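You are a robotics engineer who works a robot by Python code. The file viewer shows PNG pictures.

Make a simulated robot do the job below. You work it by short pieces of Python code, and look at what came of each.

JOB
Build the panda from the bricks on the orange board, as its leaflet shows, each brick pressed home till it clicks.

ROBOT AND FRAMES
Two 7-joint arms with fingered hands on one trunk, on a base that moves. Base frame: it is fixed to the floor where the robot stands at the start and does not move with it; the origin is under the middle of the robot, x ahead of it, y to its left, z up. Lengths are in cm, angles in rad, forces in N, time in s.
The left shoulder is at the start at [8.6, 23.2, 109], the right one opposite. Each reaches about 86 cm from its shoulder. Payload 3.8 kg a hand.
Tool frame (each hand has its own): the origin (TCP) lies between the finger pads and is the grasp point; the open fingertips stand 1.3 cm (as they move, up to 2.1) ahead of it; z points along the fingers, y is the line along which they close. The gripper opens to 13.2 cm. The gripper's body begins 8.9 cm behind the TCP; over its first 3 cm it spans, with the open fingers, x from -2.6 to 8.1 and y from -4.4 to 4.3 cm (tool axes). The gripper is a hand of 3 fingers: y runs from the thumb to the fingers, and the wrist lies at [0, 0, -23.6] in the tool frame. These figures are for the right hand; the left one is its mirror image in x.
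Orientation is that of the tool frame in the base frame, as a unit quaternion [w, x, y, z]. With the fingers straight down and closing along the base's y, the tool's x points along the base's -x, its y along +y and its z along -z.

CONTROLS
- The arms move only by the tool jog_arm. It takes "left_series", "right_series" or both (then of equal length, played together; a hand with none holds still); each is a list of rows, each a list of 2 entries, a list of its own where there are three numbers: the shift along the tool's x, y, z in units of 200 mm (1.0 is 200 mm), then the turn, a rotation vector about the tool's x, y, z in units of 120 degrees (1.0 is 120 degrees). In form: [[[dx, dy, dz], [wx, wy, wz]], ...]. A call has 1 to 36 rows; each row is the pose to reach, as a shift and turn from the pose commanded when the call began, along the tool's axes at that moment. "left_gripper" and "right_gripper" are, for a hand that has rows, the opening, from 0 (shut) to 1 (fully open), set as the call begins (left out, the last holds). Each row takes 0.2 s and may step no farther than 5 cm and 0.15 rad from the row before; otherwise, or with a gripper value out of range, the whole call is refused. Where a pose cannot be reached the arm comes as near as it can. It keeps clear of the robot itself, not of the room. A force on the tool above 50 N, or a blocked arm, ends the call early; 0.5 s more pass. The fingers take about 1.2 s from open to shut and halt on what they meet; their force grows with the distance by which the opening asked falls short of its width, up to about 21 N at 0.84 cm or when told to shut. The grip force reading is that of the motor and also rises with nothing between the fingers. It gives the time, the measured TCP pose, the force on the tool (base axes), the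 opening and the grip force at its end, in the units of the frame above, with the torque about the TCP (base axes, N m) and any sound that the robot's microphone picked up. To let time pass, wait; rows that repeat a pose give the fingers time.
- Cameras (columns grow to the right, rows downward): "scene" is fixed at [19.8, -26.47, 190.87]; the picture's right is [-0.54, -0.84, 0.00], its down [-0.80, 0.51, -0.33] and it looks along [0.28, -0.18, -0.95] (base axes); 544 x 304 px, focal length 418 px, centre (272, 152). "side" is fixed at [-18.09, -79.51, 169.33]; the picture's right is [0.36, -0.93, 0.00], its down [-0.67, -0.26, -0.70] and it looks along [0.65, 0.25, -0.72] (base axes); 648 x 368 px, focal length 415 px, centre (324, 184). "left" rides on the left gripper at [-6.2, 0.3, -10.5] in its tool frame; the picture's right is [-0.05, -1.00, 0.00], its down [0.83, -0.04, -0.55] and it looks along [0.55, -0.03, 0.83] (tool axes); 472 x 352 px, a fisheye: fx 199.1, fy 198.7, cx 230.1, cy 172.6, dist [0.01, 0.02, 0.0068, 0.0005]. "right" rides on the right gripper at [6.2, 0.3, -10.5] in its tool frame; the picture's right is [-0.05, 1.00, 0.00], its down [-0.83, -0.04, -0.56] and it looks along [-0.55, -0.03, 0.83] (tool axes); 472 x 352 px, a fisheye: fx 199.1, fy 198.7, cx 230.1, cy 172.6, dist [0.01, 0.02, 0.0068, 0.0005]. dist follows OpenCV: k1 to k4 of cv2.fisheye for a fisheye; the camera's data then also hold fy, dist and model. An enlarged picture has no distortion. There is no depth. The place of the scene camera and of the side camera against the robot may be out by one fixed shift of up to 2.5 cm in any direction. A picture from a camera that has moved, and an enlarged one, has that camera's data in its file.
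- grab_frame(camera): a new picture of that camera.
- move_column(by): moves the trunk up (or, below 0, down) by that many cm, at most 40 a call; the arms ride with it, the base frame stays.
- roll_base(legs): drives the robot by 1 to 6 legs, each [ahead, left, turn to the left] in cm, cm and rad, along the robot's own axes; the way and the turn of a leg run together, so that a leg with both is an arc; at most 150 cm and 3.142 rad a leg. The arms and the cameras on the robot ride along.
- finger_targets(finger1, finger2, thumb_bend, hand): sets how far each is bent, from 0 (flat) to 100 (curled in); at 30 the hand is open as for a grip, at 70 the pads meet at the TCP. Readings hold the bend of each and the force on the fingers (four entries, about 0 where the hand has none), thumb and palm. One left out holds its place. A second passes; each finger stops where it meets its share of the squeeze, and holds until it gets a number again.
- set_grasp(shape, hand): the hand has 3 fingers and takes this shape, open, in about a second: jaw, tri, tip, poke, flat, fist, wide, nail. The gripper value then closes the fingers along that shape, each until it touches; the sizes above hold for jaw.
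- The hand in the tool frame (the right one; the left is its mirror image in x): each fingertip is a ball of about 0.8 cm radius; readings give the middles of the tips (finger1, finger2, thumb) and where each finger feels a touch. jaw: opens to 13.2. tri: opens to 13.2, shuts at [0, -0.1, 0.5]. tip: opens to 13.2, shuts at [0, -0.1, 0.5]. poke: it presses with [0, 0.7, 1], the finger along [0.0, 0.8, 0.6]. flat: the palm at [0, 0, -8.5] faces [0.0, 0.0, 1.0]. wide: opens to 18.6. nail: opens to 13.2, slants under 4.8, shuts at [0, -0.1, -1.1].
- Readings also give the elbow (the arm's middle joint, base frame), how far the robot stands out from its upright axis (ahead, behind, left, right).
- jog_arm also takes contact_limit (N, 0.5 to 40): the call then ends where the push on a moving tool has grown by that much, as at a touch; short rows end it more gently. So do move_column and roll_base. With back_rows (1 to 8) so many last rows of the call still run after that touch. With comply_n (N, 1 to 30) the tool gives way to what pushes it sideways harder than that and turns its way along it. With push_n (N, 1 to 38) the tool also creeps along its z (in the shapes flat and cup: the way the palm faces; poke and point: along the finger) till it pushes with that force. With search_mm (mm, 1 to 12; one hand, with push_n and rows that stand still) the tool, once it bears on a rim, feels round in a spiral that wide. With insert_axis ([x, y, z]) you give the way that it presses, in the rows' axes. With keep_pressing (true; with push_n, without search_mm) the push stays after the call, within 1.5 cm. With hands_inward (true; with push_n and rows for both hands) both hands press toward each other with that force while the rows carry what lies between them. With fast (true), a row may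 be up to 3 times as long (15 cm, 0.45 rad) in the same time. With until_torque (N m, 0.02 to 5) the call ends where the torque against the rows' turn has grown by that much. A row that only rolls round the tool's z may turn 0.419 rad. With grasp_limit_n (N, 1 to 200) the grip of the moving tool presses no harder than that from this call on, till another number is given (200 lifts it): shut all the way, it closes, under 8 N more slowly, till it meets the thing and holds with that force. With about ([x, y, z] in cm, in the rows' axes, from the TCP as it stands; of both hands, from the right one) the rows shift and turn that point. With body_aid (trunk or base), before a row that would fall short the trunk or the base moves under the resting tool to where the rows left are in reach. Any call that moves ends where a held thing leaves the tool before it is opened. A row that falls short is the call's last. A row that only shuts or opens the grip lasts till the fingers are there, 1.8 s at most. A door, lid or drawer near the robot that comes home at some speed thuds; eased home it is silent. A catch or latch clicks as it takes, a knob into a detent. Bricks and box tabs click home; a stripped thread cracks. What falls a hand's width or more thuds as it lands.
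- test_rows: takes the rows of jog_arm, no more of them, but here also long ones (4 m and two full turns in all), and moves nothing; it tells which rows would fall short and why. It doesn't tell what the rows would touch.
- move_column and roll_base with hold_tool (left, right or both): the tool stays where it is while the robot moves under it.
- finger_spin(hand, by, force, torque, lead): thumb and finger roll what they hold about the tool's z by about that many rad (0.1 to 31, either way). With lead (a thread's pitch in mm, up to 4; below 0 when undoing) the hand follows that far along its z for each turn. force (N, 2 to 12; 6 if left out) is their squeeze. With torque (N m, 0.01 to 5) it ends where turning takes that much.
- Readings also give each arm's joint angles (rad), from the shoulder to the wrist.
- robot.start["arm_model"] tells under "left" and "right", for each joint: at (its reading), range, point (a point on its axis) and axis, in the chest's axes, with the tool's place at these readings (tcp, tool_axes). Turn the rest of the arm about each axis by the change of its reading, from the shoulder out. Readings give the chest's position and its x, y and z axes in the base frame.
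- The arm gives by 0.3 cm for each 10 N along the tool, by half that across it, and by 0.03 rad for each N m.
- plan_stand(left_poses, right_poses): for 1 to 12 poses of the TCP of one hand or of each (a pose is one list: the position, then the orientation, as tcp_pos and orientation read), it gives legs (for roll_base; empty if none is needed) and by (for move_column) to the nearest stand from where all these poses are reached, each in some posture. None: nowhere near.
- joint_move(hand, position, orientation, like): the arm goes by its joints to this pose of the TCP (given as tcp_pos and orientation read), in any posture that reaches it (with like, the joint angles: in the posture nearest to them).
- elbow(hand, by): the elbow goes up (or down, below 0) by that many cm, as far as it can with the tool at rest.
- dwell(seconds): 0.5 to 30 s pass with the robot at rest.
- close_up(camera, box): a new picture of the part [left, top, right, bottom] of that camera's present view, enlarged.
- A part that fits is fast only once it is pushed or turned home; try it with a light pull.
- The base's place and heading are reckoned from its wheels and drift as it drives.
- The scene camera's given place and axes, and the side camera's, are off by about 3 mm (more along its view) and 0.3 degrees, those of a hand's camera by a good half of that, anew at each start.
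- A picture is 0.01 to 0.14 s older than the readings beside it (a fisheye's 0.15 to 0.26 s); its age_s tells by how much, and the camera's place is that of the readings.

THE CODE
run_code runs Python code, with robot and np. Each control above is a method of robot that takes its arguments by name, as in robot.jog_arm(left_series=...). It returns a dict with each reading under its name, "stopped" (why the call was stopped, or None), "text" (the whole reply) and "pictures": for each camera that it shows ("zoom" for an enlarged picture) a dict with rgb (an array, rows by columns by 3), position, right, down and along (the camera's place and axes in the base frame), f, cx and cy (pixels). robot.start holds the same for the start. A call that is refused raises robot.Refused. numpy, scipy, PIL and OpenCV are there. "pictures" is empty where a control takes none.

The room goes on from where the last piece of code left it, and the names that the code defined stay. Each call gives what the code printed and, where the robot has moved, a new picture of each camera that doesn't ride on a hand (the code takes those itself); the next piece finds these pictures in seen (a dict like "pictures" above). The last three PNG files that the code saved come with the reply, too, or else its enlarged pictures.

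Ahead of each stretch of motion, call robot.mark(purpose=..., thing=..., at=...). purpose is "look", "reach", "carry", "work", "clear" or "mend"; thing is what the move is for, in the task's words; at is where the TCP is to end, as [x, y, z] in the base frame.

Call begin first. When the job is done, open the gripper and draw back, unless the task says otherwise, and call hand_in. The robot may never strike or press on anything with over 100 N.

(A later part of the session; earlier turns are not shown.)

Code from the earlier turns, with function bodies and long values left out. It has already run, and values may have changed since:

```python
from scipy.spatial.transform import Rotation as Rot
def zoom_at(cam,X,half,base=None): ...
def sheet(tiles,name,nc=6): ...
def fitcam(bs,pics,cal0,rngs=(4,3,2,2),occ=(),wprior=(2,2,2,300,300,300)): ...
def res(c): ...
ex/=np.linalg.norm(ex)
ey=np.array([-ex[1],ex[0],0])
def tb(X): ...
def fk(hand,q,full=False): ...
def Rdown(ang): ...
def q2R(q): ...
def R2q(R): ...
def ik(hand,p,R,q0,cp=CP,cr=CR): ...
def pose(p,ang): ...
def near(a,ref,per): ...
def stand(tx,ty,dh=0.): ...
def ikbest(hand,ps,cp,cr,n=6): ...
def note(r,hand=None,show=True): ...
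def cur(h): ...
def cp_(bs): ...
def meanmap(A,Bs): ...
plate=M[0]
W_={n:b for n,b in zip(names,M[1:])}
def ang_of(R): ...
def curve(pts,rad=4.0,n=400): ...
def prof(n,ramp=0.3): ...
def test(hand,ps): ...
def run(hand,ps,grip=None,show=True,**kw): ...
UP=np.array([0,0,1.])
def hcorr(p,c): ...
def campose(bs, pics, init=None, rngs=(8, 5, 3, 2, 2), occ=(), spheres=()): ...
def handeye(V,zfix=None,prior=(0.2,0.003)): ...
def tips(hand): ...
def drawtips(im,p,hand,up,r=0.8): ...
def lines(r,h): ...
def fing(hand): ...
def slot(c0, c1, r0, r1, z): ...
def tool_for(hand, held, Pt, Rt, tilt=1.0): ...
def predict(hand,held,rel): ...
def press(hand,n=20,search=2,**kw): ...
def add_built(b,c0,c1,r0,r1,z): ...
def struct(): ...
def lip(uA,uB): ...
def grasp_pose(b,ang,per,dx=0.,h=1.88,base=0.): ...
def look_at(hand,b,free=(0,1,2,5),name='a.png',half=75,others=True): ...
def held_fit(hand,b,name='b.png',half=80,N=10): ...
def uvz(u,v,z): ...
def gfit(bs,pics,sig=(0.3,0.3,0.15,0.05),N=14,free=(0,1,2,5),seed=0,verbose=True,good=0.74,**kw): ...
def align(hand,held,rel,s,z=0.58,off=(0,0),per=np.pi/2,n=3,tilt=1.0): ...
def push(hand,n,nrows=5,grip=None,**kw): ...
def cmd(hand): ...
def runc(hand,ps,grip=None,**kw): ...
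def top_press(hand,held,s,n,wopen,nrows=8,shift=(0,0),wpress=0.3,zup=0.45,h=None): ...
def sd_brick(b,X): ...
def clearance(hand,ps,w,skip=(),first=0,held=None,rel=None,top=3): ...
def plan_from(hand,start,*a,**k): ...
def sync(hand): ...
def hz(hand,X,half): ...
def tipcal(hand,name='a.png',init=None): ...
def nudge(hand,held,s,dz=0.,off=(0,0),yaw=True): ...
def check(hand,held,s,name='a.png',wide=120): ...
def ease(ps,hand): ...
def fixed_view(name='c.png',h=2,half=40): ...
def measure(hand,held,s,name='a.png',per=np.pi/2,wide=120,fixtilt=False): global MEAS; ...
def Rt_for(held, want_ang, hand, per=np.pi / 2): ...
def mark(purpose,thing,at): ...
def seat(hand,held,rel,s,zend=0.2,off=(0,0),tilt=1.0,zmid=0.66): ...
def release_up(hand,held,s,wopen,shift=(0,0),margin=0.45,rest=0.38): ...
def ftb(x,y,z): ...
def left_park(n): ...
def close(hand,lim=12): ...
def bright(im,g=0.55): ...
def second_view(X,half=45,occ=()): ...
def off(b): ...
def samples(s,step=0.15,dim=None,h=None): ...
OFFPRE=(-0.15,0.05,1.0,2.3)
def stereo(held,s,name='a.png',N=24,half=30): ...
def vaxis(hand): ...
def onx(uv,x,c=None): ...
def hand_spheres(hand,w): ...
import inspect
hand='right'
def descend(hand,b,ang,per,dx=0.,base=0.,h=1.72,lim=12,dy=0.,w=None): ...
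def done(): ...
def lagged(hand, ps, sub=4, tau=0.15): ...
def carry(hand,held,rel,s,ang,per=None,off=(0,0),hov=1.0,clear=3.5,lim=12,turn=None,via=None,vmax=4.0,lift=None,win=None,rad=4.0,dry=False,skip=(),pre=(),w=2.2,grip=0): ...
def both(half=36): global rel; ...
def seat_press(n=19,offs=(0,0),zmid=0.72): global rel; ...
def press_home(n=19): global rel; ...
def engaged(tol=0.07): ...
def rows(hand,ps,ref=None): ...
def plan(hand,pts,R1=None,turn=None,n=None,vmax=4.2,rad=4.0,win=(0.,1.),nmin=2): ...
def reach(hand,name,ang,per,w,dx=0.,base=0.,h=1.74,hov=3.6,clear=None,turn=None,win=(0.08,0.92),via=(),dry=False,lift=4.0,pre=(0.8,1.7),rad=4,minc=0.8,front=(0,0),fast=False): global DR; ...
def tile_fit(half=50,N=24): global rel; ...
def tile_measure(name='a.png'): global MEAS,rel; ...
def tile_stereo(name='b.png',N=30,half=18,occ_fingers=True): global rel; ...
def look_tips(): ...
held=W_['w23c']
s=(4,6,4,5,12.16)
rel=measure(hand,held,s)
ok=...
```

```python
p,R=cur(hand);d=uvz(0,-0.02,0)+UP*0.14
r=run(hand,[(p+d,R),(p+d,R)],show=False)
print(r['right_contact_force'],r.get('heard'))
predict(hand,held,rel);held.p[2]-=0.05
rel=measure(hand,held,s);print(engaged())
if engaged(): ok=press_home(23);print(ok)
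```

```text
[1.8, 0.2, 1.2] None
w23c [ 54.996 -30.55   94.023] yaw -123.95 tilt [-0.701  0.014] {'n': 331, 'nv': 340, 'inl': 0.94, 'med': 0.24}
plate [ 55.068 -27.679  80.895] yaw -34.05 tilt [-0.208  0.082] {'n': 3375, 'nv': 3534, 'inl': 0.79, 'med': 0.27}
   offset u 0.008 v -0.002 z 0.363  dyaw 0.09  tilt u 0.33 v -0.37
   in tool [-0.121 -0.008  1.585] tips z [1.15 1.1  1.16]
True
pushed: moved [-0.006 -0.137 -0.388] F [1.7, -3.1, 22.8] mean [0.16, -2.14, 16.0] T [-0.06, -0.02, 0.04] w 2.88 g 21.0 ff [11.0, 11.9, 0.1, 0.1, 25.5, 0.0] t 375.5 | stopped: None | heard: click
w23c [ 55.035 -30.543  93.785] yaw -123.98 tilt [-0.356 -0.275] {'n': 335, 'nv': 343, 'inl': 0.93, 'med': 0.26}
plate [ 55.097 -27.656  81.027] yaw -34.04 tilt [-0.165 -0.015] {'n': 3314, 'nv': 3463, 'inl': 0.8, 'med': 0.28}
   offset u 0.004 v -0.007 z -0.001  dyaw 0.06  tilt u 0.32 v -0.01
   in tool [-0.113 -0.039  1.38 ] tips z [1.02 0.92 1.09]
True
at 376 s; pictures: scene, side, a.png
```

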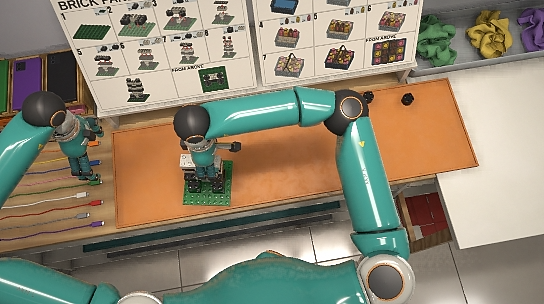

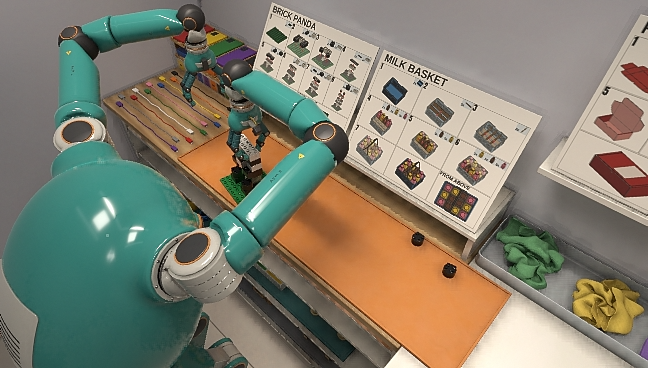

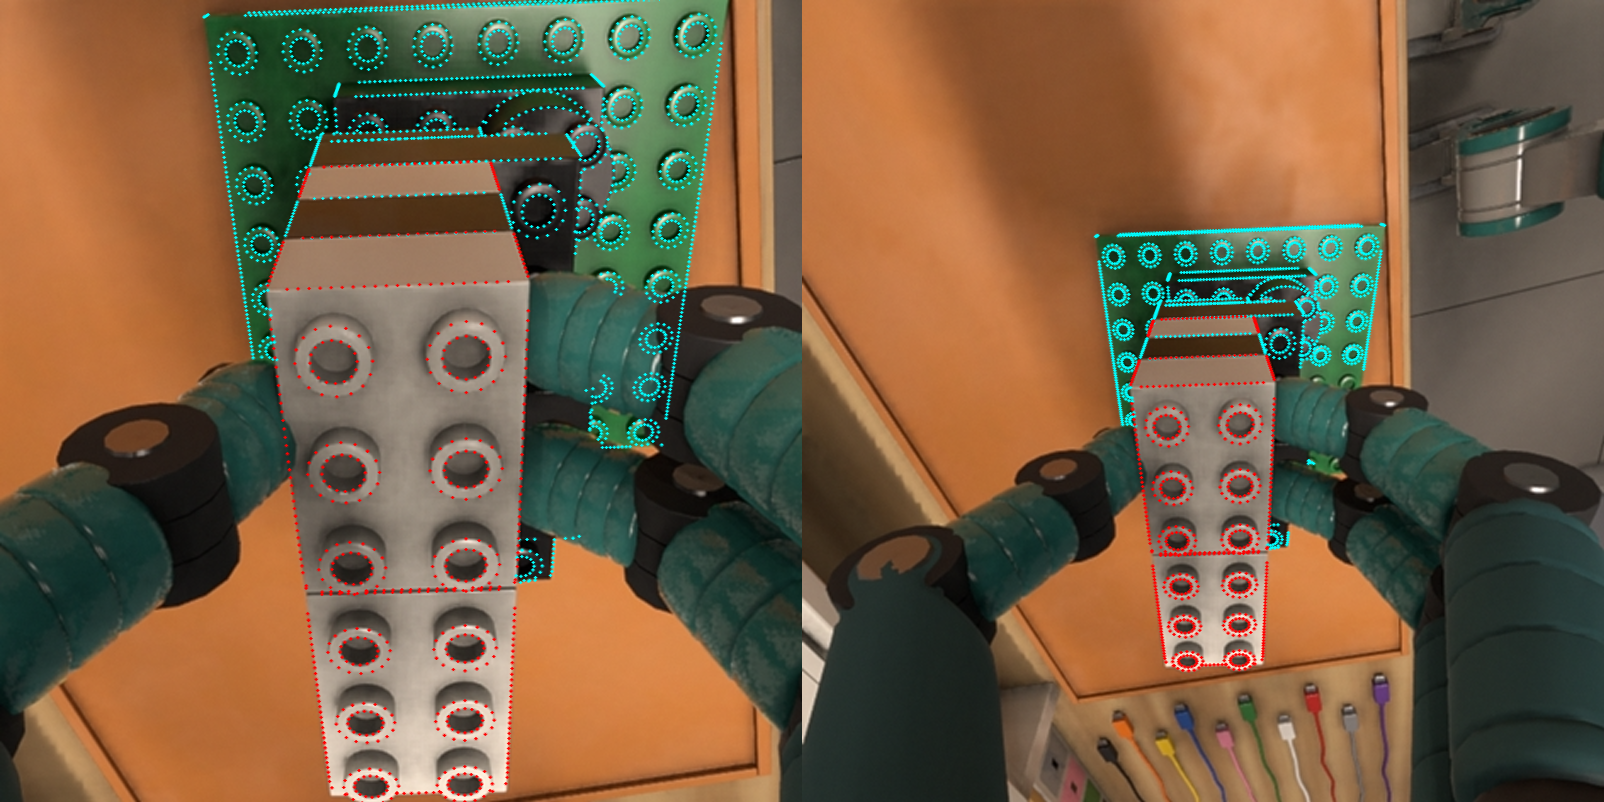

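```python
done()
THING='round black brick (ear)'
LEAN=0.
def grasp_pose(b,ang,per,dx=0.,h=1.88,base=0.):
    a=near(b.yaw+base,ang,per);R=Rot.from_rotvec(ex*LEAN).as_matrix()@Rdown(a)
    return b.p+UP*(h-0.5)-R[:,2]*0.5+R[:,0]*dx+R[:,1]*0.05,R
def reach(hand,name,ang,per,w,dx=0.,base=0.,h=1.74,hov=3.6,clear=None,turn=None,win=(0.08,0.92),via=(),dry=False,lift=4.0,pre=(0.8,1.7),rad=4,minc=0.8,front=(0,0),other=None):
    b=W_[name];g,Rg=grasp_pose(b,ang,per,dx,h,base);p,R=cur(hand)
    ps=[(p+UP*z,R) for z in pre];s0=ps[-1] if ps else (p,R)
    ps=ps+ease(plan_from(hand,s0,([p+UP*lift] if lift else [])+list(via)+[g+UP*(clear or hov+3.0)-ey*front[0],g+UP*hov-ey*front[1]],Rg,rad=rad,win=win,turn=turn),hand)
    a={hand+'_series':rows(hand,ps,cmd(hand))}
    if other: a.update(other(len(ps)))
    t=robot.test_rows(**a)['text'];print(len(ps),'rows, heading %.1f;'%np.degrees(ang_of(Rg)),t.split('\n')[0] if t.startswith('every') else t)
    c1=clearance(hand,lagged(hand,ps),w,first=4*len(pre)+2);c2=clearance(hand,[(g,Rg)],w,skip=(name,))
    print(' way',c1,' at grasp',c2)
    if dry or not t.startswith('every') or min(c1[0][1][0],c2[0][1][0])<minc: return None
    mark('reach',THING,g);a[hand+'_gripper']=w/13.2
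    r=note(robot.jog_arm(**a),hand,False)
    print('reached: p',r[hand+'_tcp_pos'],'want',ps[-1][0],'w',r[hand+'_width'],'F',r[hand+'_contact_force'],'q',r[hand+'_joint angles'],'t',r['time_s'],r.get('stopped'),r.get('heard'))
    return r
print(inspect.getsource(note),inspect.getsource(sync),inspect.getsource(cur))
def left_up(n):
    p,R=cur('left');ks=np.r_[np.zeros(5),prof(10),np.ones(max(n-15,0))][:n]
    return {'left_series':rows('left',[(p+UP*5*k,R) for k in ks])}
reach(hand,'r3',np.radians(79),np.pi/2,5.4,h=1.74,lift=5.0,clear=9,pre=OFFPRE,front=(1.0,0),other=left_up,dry=True)
```

```text
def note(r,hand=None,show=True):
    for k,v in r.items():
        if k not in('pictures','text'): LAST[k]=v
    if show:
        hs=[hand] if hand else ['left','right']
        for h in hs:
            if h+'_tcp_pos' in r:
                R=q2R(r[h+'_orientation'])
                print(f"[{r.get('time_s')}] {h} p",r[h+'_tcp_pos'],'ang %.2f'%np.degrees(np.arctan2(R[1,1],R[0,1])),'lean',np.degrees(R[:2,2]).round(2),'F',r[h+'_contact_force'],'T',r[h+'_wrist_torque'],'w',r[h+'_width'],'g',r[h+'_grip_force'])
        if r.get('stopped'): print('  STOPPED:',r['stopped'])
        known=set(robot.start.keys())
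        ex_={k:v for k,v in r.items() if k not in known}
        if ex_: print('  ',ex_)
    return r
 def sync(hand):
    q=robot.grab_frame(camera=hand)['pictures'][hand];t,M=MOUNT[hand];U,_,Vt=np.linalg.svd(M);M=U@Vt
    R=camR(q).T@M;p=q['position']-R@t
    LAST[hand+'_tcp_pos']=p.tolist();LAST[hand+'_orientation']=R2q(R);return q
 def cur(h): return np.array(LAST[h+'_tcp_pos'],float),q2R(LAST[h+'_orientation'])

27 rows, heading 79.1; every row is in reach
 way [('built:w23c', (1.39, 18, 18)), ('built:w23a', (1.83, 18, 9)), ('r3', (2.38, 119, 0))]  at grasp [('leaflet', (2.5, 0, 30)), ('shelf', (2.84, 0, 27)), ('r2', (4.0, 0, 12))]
at 376 s; pictures: scene, side
```

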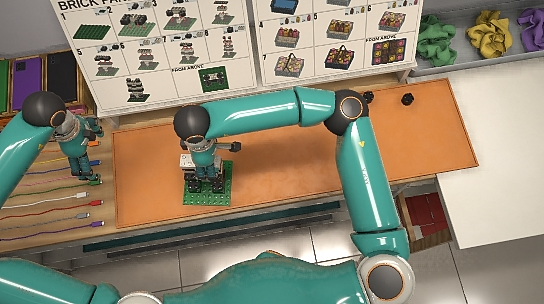

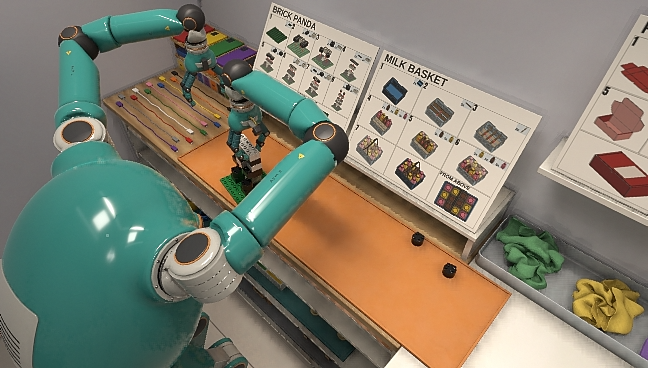

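```python
held=W_['r3']
r=reach(hand,'r3',np.radians(79),np.pi/2,5.4,h=1.74,lift=5.0,clear=9,pre=OFFPRE,front=(1.0,0),other=left_up)
if r is not None:
    print('left',r['left_tcp_pos'],r['left_contact_force']);o=look_at(hand,held,half=60)
```

```text
27 rows, heading 79.1; every row is in reach
 way [('built:w23c', (1.39, 18, 18)), ('built:w23a', (1.83, 18, 9)), ('r3', (2.38, 119, 0))]  at grasp [('leaflet', (2.5, 0, 30)), ('shelf', (2.84, 0, 27)), ('r2', (4.0, 0, 12))]
reached: p [45.35, -89.2, 86.25] want [ 45.617 -88.98   86.34 ] w 5.41 F [0.5, 0.0, -0.3] q [1.712, 1.531, -1.281, 1.26, -1.408, 1.506, 1.506] t 381.0 None None
left [70.12, -8.59, 103.58] [-0.1, 0.3, -0.2]
r3 [ 45.489 -88.99   80.966] yaw -100.81 tilt [0. 0.] {'n': 192, 'nv': 200, 'inl': 0.76, 'med': 0.36}
   moved from map [-0.119  0.039 -0.034] 0.13
at 381 s; pictures: scene, side, a.png
```

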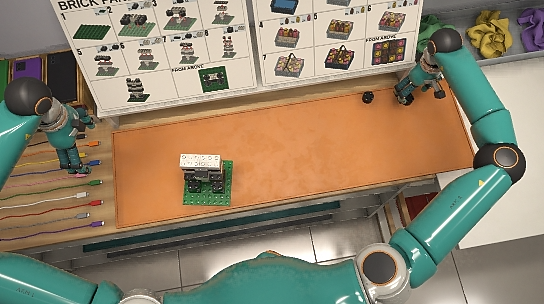

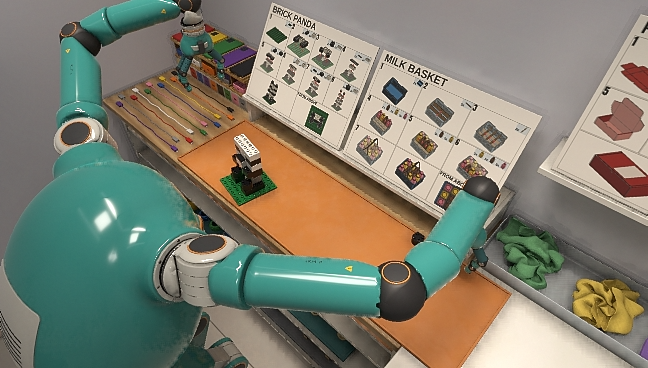

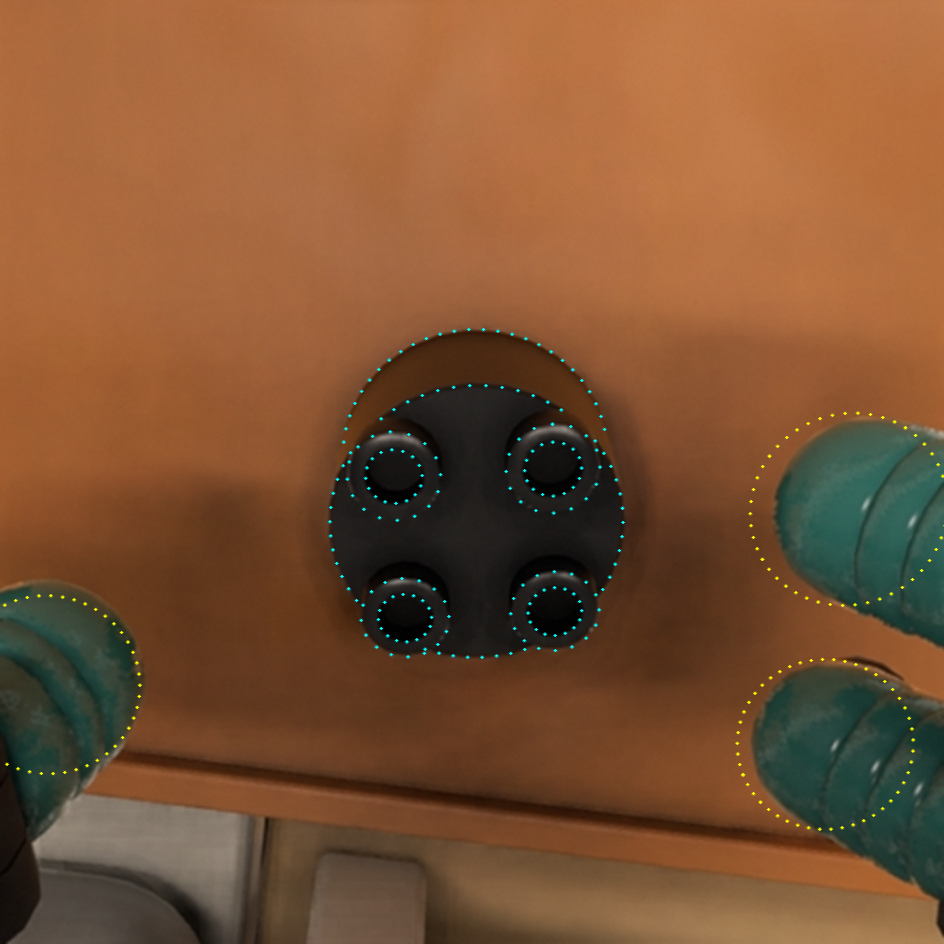

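```python
rel=descend(hand,held,np.radians(79),np.pi/2,h=1.64,dy=-0.2,w=4.6)
print(rel is not None)
s=(1,2,4,5,14.08)
if rel is not None:
    p,R=cur(hand)
    carry(hand,held,rel,s,plate.yaw+np.pi,hov=1.3,clear=4.8,w=2.6,rad=3.5,lift=2.5,via=[p+UP*11-ey*3-ex*3],win=(0.2,0.85),dry=True)
```

```text
down: p [45.55, -89.13, 82.79] want [ 45.46  -89.138  82.606] F [0.9, -0.3, 0.0] w 4.51 None None
closed: p [45.53, -89.15, 82.81] F [0.0, -0.3, -0.1] w 2.53 g 7.9 ff [2.4, 2.7, 0.0, 0.0, 5.1, 0.0] t 383.5 None None
settled: p [45.53, -89.15, 82.8] F [-1.2, -0.3, -0.4] w 2.48 g 8.8 ff [3.4, 3.9, 0.1, 0.0, 7.4, 0.0] t 384.0 None None
r3 [ 45.448 -88.864  80.949] yaw -100.81 tilt [0.212 1.085] {'n': 179, 'nv': 188, 'inl': 0.85, 'med': 0.32}
   in tool [0.016 0.181 1.648] tips in brick [[-1.63, -1.24, 1.22], [-1.88, 1.24, 1.24], [2.3, -0.02, 1.19]]
True
27 rows to heading 145.9 [('built:w23a', (0.87, 26, 40)), ('built:w23c', (2.06, 25, 35)), ('built:k22c', (2.79, 25, 41)), ('built:w22d', (2.81, 26, 40))]
  with lag [('built:w23a', (0.87, 112, 40)), ('built:w23c', (2.06, 111, 50)), ('built:k22c', (2.79, 112, 41)), ('built:w22d', (2.81, 119, 45))]
at 384 s; pictures: scene, side, b.png
```

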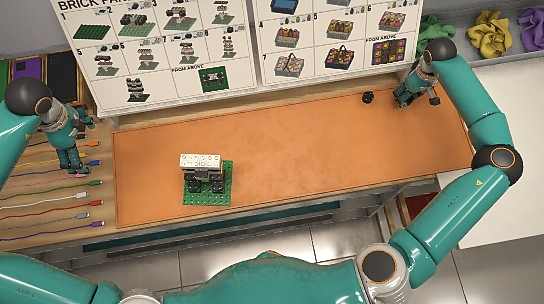

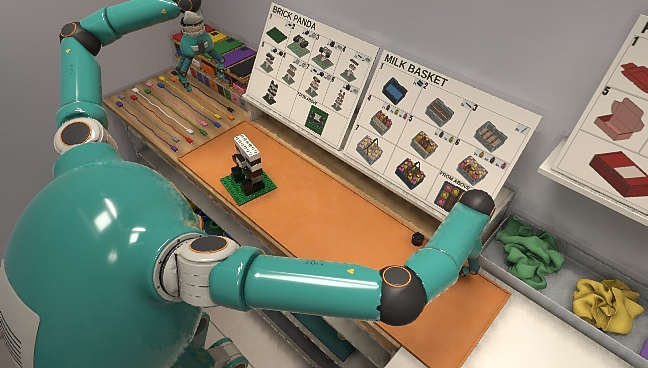

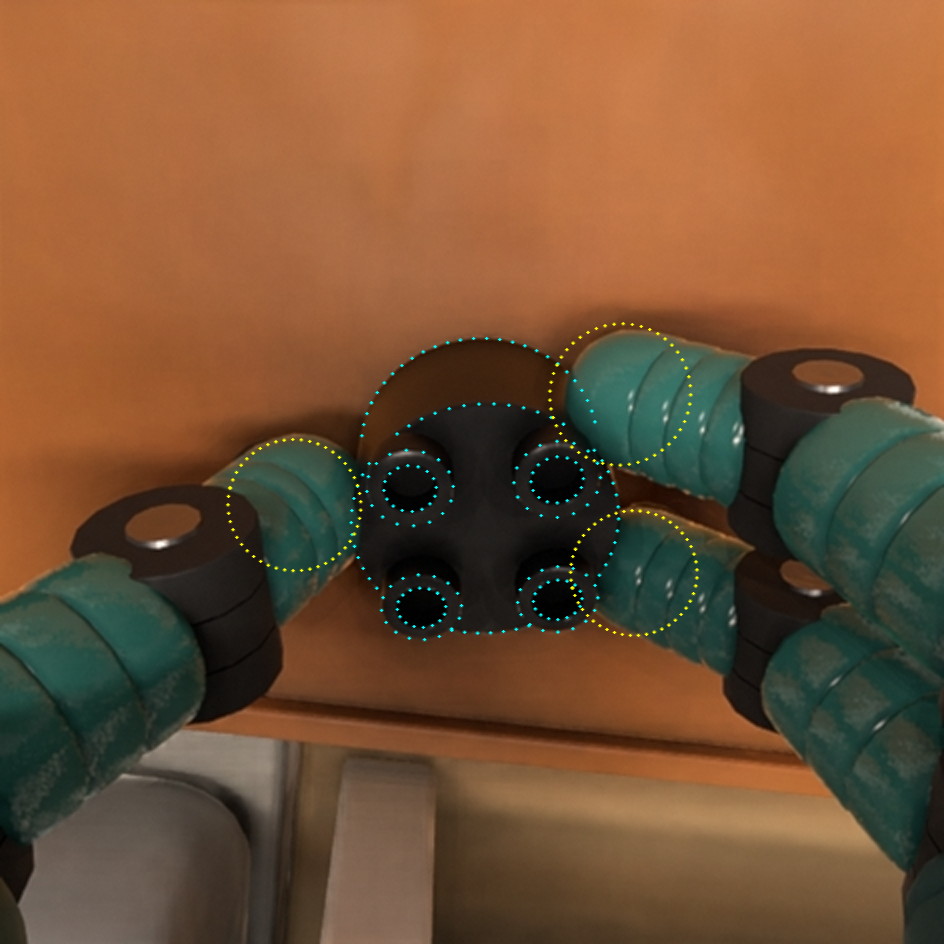

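```python
r=carry(hand,held,rel,s,plate.yaw+np.pi,hov=1.3,clear=4.8,w=2.6,rad=3.5,lift=2.5,via=[p+UP*11-ey*3-ex*3],win=(0.2,0.85))
if r is not None:
    rel=measure(hand,held,s)
    h2=held.copy();rel2=stereo(h2,s,half=26,name='b.png',N=24)
```

```text
27 rows to heading 145.9 [('built:w23a', (0.87, 26, 40)), ('built:w23c', (2.06, 25, 35)), ('built:k22c', (2.79, 25, 41)), ('built:w22d', (2.81, 26, 40))]
  with lag [('built:w23a', (0.87, 112, 40)), ('built:w23c', (2.06, 111, 50)), ('built:k22c', (2.79, 112, 41)), ('built:w22d', (2.81, 119, 45))]
carried: p [58.52, -26.06, 98.75] want [ 58.402 -26.016  98.653] F [0.4, -0.5, 0.0] w 2.49 g 9.8 ff [4.4, 5.4, 0.0, 0.1, 9.6, 0.0] q [2.29, 0.356, -1.199, 1.326, -1.333, 1.723, 1.717] t 389.4 None None
r3 [ 58.392 -25.704  96.995] yaw -34.33 tilt [ 1.186 -0.032] {'n': 166, 'nv': 190, 'inl': 0.74, 'med': 0.28}
plate [ 55.013 -27.652  81.02 ] yaw -34.12 tilt [-0.165 -0.026] {'n': 2577, 'nv': 2650, 'inl': 0.79, 'med': 0.31}
   offset u -0.340 v 0.138 z 1.284  dyaw -0.22  tilt u -0.75 v 1.12
   in tool [0.018 0.184 1.615] tips z [1.15 1.2  1.19]
plate [ 55.126 -27.722  81.107] yaw -34.11 tilt [-0.161  0.001] {'n': 2923, 'nv': 3128, 'inl': 0.78, 'med': 0.32}
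0.66 u -0.355 v 0.136 z 1.245 yaw -0.14 tilt -0.95 1.28
0.66 u -0.355 v 0.136 z 1.245 yaw -0.14 tilt -0.95 1.28
0.66 u -0.355 v 0.136 z 1.245 yaw -0.14 tilt -0.95 1.28
   in tool [0.004 0.185 1.654] tips [[-1.65, -1.27, 1.18], [-1.89, 1.21, 1.24], [2.29, -0.06, 1.23]]
at 389 s; pictures: scene, side, a.png, b.png
```

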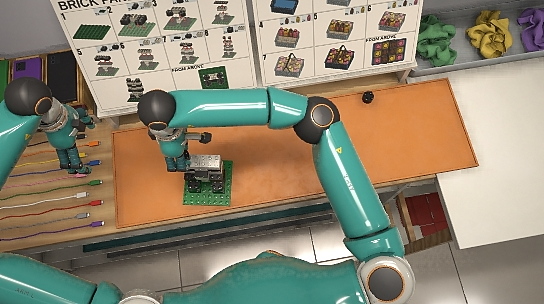

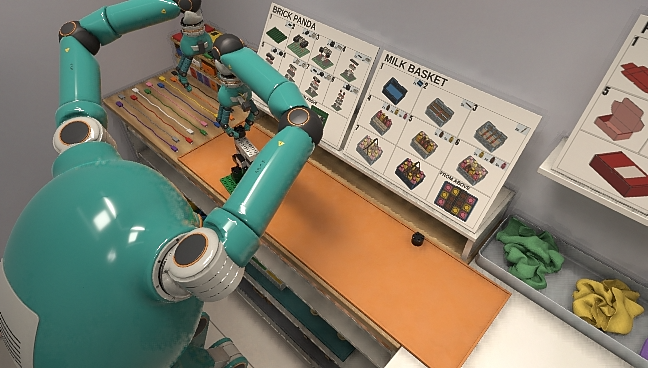

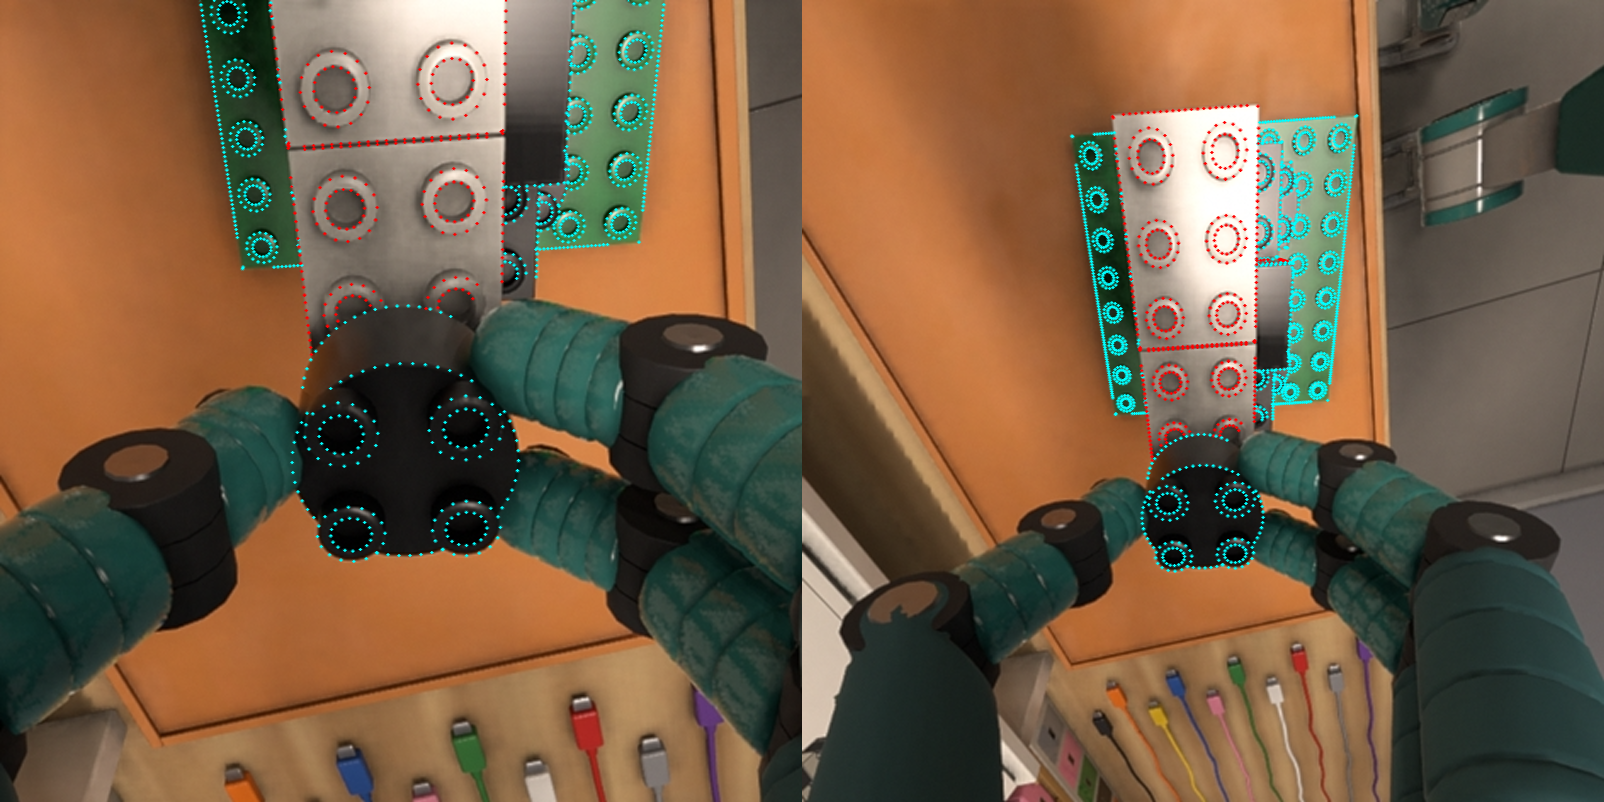

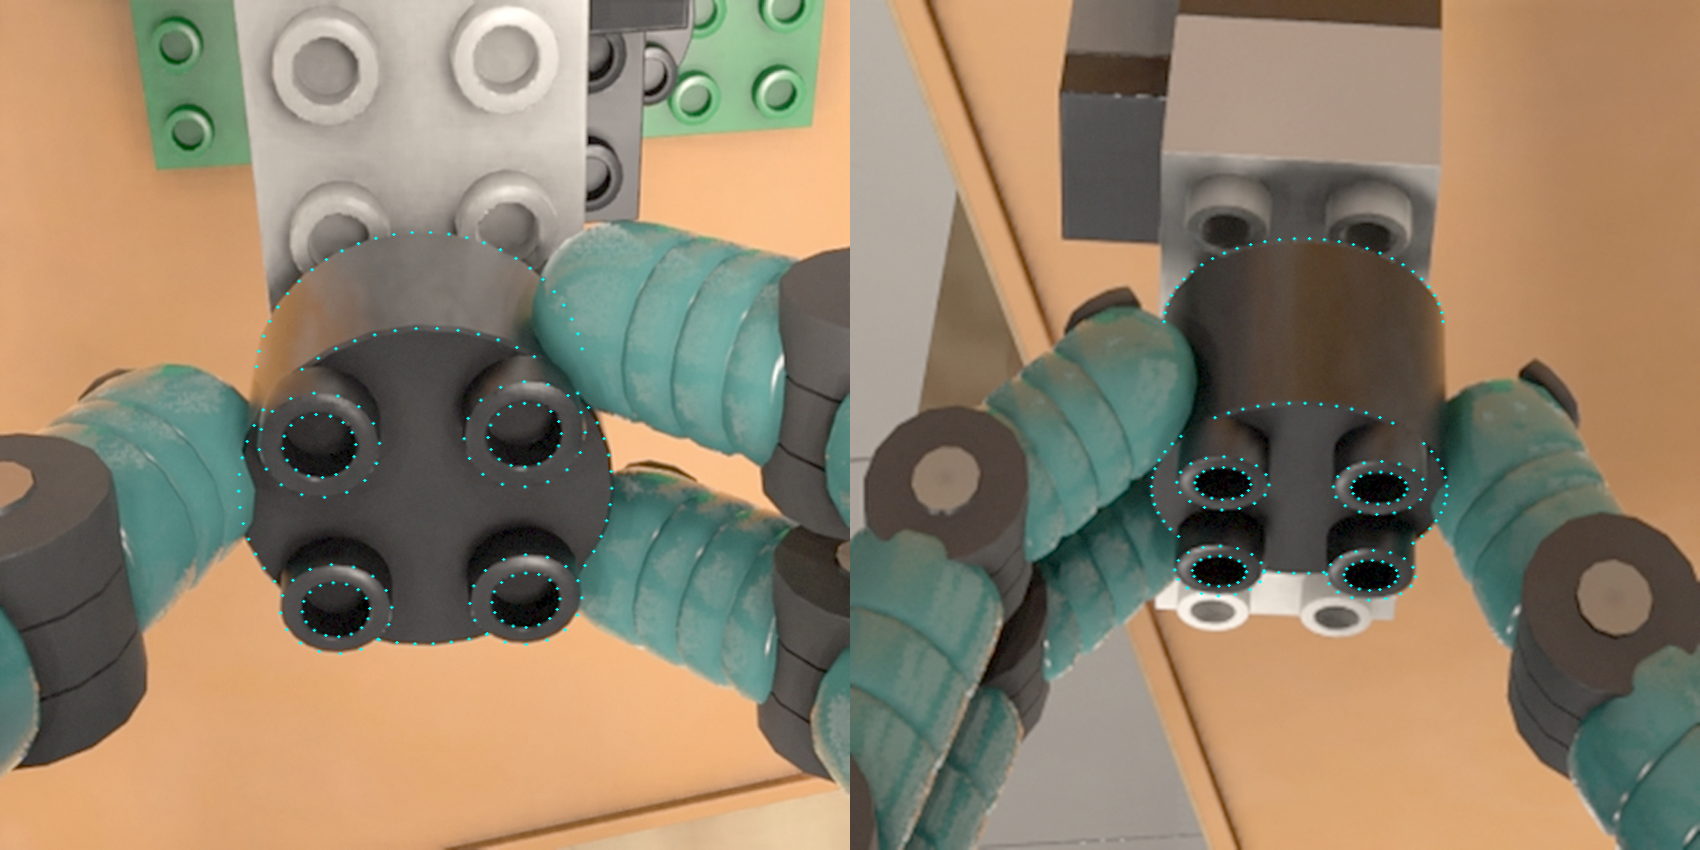

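```python
held.p=0.7*h2.p+0.3*held.p;held.R=Rot.from_matrix([held.R,h2.R]).mean().as_matrix();p,R=cur(hand);rel=(R.T@(held.p-p),R.T@held.R)
seat(hand,held,rel,s,zend=0.25,zmid=0.72)
rel=measure(hand,held,s);print(engaged())
h2=held.copy();rel2=stereo(h2,s,half=26,name='b.png',N=24)
```

```text
seated: F [-1.0, -0.5, 1.8] w 2.49 ff [4.7, 6.0, 0.0, 0.0, 9.6, 0.0] t 390.9 None heard None
r3 [ 58.132 -26.048  96.106] yaw -34.06 tilt [0.191 0.068] {'n': 163, 'nv': 190, 'inl': 0.69, 'med': 0.3}
plate [ 55.021 -27.784  81.038] yaw -33.73 tilt [-0.002 -0.088] {'n': 2529, 'nv': 2586, 'inl': 0.79, 'med': 0.3}
   offset u 0.010 v 0.011 z 0.385  dyaw -0.33  tilt u -0.24 v 0.07
   in tool [0.014 0.202 1.621] tips z [1.15 1.2  1.1 ]
True
plate [ 55.156 -27.753  81.132] yaw -33.82 tilt [-0.012 -0.057] {'n': 2993, 'nv': 3214, 'inl': 0.78, 'med': 0.32}
0.64 u -0.004 v 0.010 z 0.355 yaw -0.16 tilt -0.44 0.14
0.64 u -0.004 v 0.010 z 0.355 yaw -0.16 tilt -0.45 0.14
0.64 u -0.004 v 0.010 z 0.355 yaw -0.16 tilt -0.44 0.14
   in tool [0.001 0.203 1.651] tips [[-1.63, -1.28, 1.18], [-1.88, 1.2, 1.23], [2.18, -0.0, 1.14]]
at 391 s; pictures: scene, side, a.png, b.png
```

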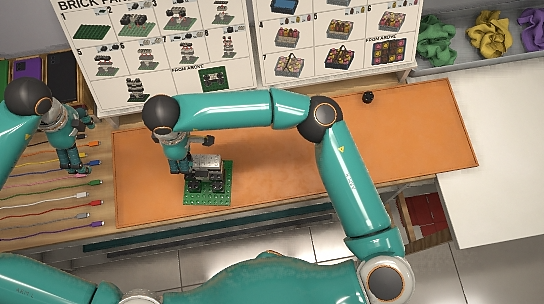

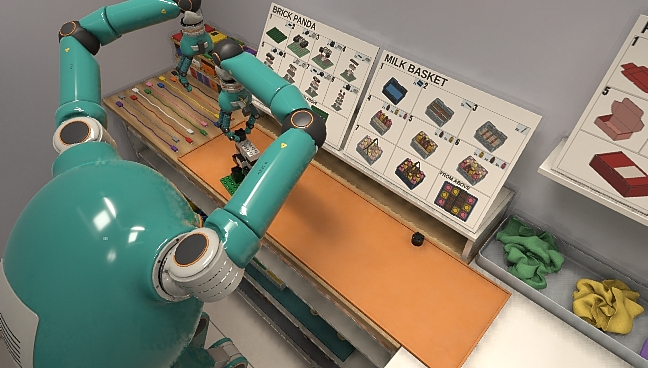

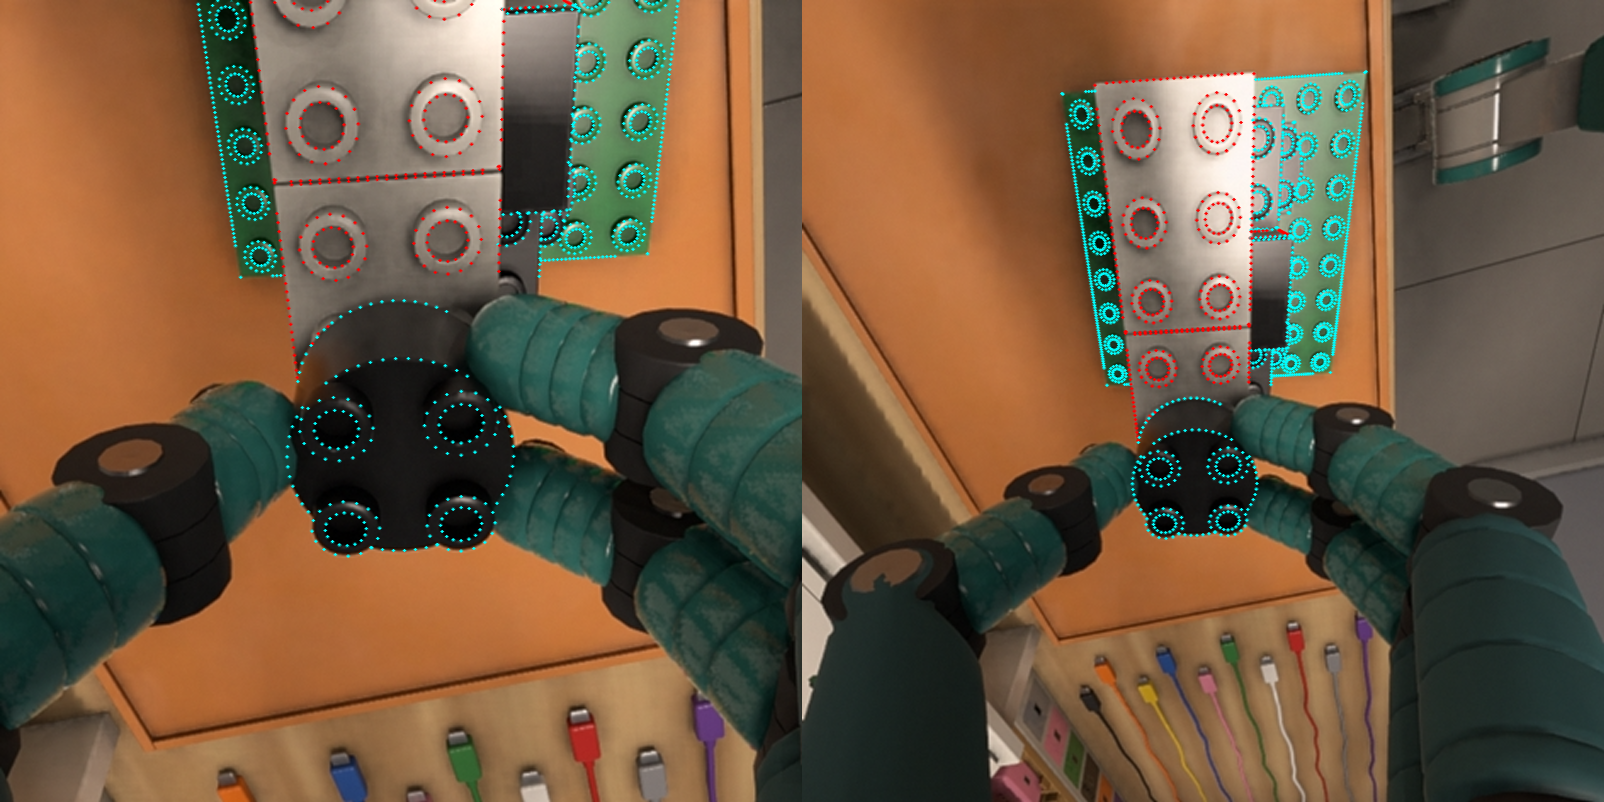

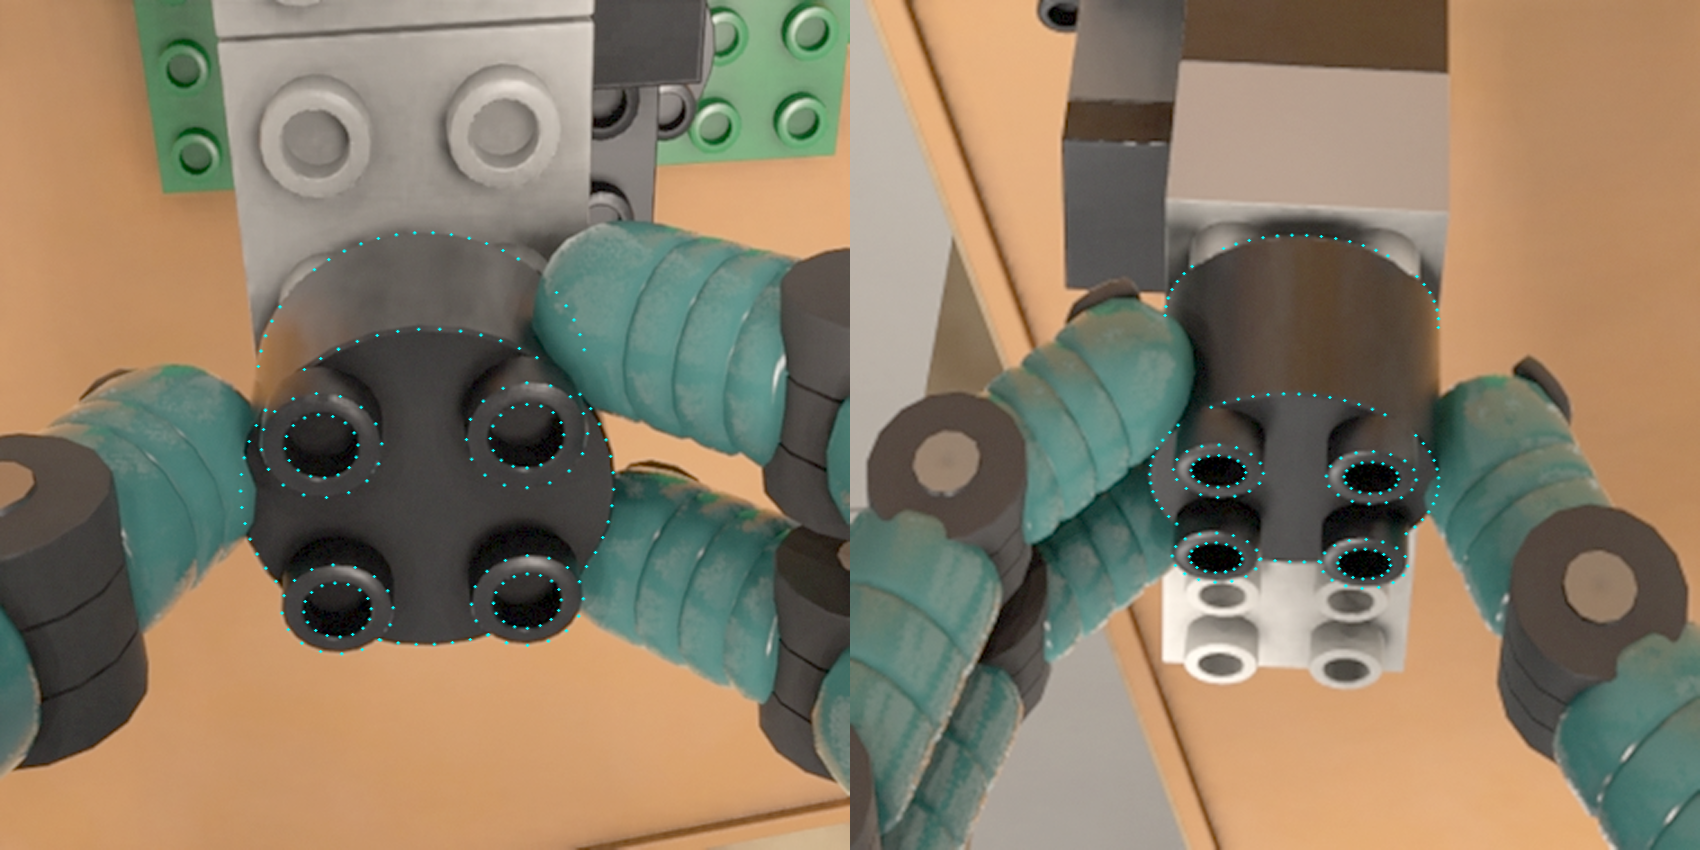

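```python
ok=press_home(17);print(ok)
h2=held.copy();rel2=stereo(h2,s,half=26,name='b.png',N=16)
```

```text
pushed: moved [ 0.132 -0.021 -0.605] F [0.8, -0.4, 17.1] mean [0.23, -0.51, 11.77] T [0.02, 0.02, -0.01] w 2.52 g 21.3 ff [10.7, 11.7, 0.0, 0.0, 22.6, 0.0] t 392.5 | stopped: None | heard: click
r3 [ 58.074 -25.987  95.699] yaw -33.55 tilt [ 0.153 -0.158] {'n': 168, 'nv': 190, 'inl': 0.71, 'med': 0.32}
plate [ 54.963 -27.754  81.035] yaw -33.58 tilt [ 0.01  -0.103] {'n': 2424, 'nv': 2490, 'inl': 0.79, 'med': 0.3}
   offset u -0.013 v -0.002 z -0.018  dyaw 0.04  tilt u -0.03 v 0.15
   in tool [-0.011  0.222  1.474] tips z [1.15 0.95 1.16]
True
plate [ 55.136 -27.803  81.14 ] yaw -33.73 tilt [-0.034  0.08 ] {'n': 3071, 'nv': 3297, 'inl': 0.78, 'med': 0.31}
0.64 u -0.011 v 0.006 z -0.013 yaw -0.05 tilt -0.09 -0.12
0.64 u -0.011 v 0.006 z -0.013 yaw -0.05 tilt -0.09 -0.12
0.64 u -0.011 v 0.006 z -0.013 yaw -0.05 tilt -0.09 -0.12
   in tool [-0.009  0.214  1.469] tips [[-1.64, -1.18, 1.15], [-1.83, 1.11, 0.95], [2.26, -0.04, 1.14]]
at 393 s; pictures: scene, side, a.png, b.png
```

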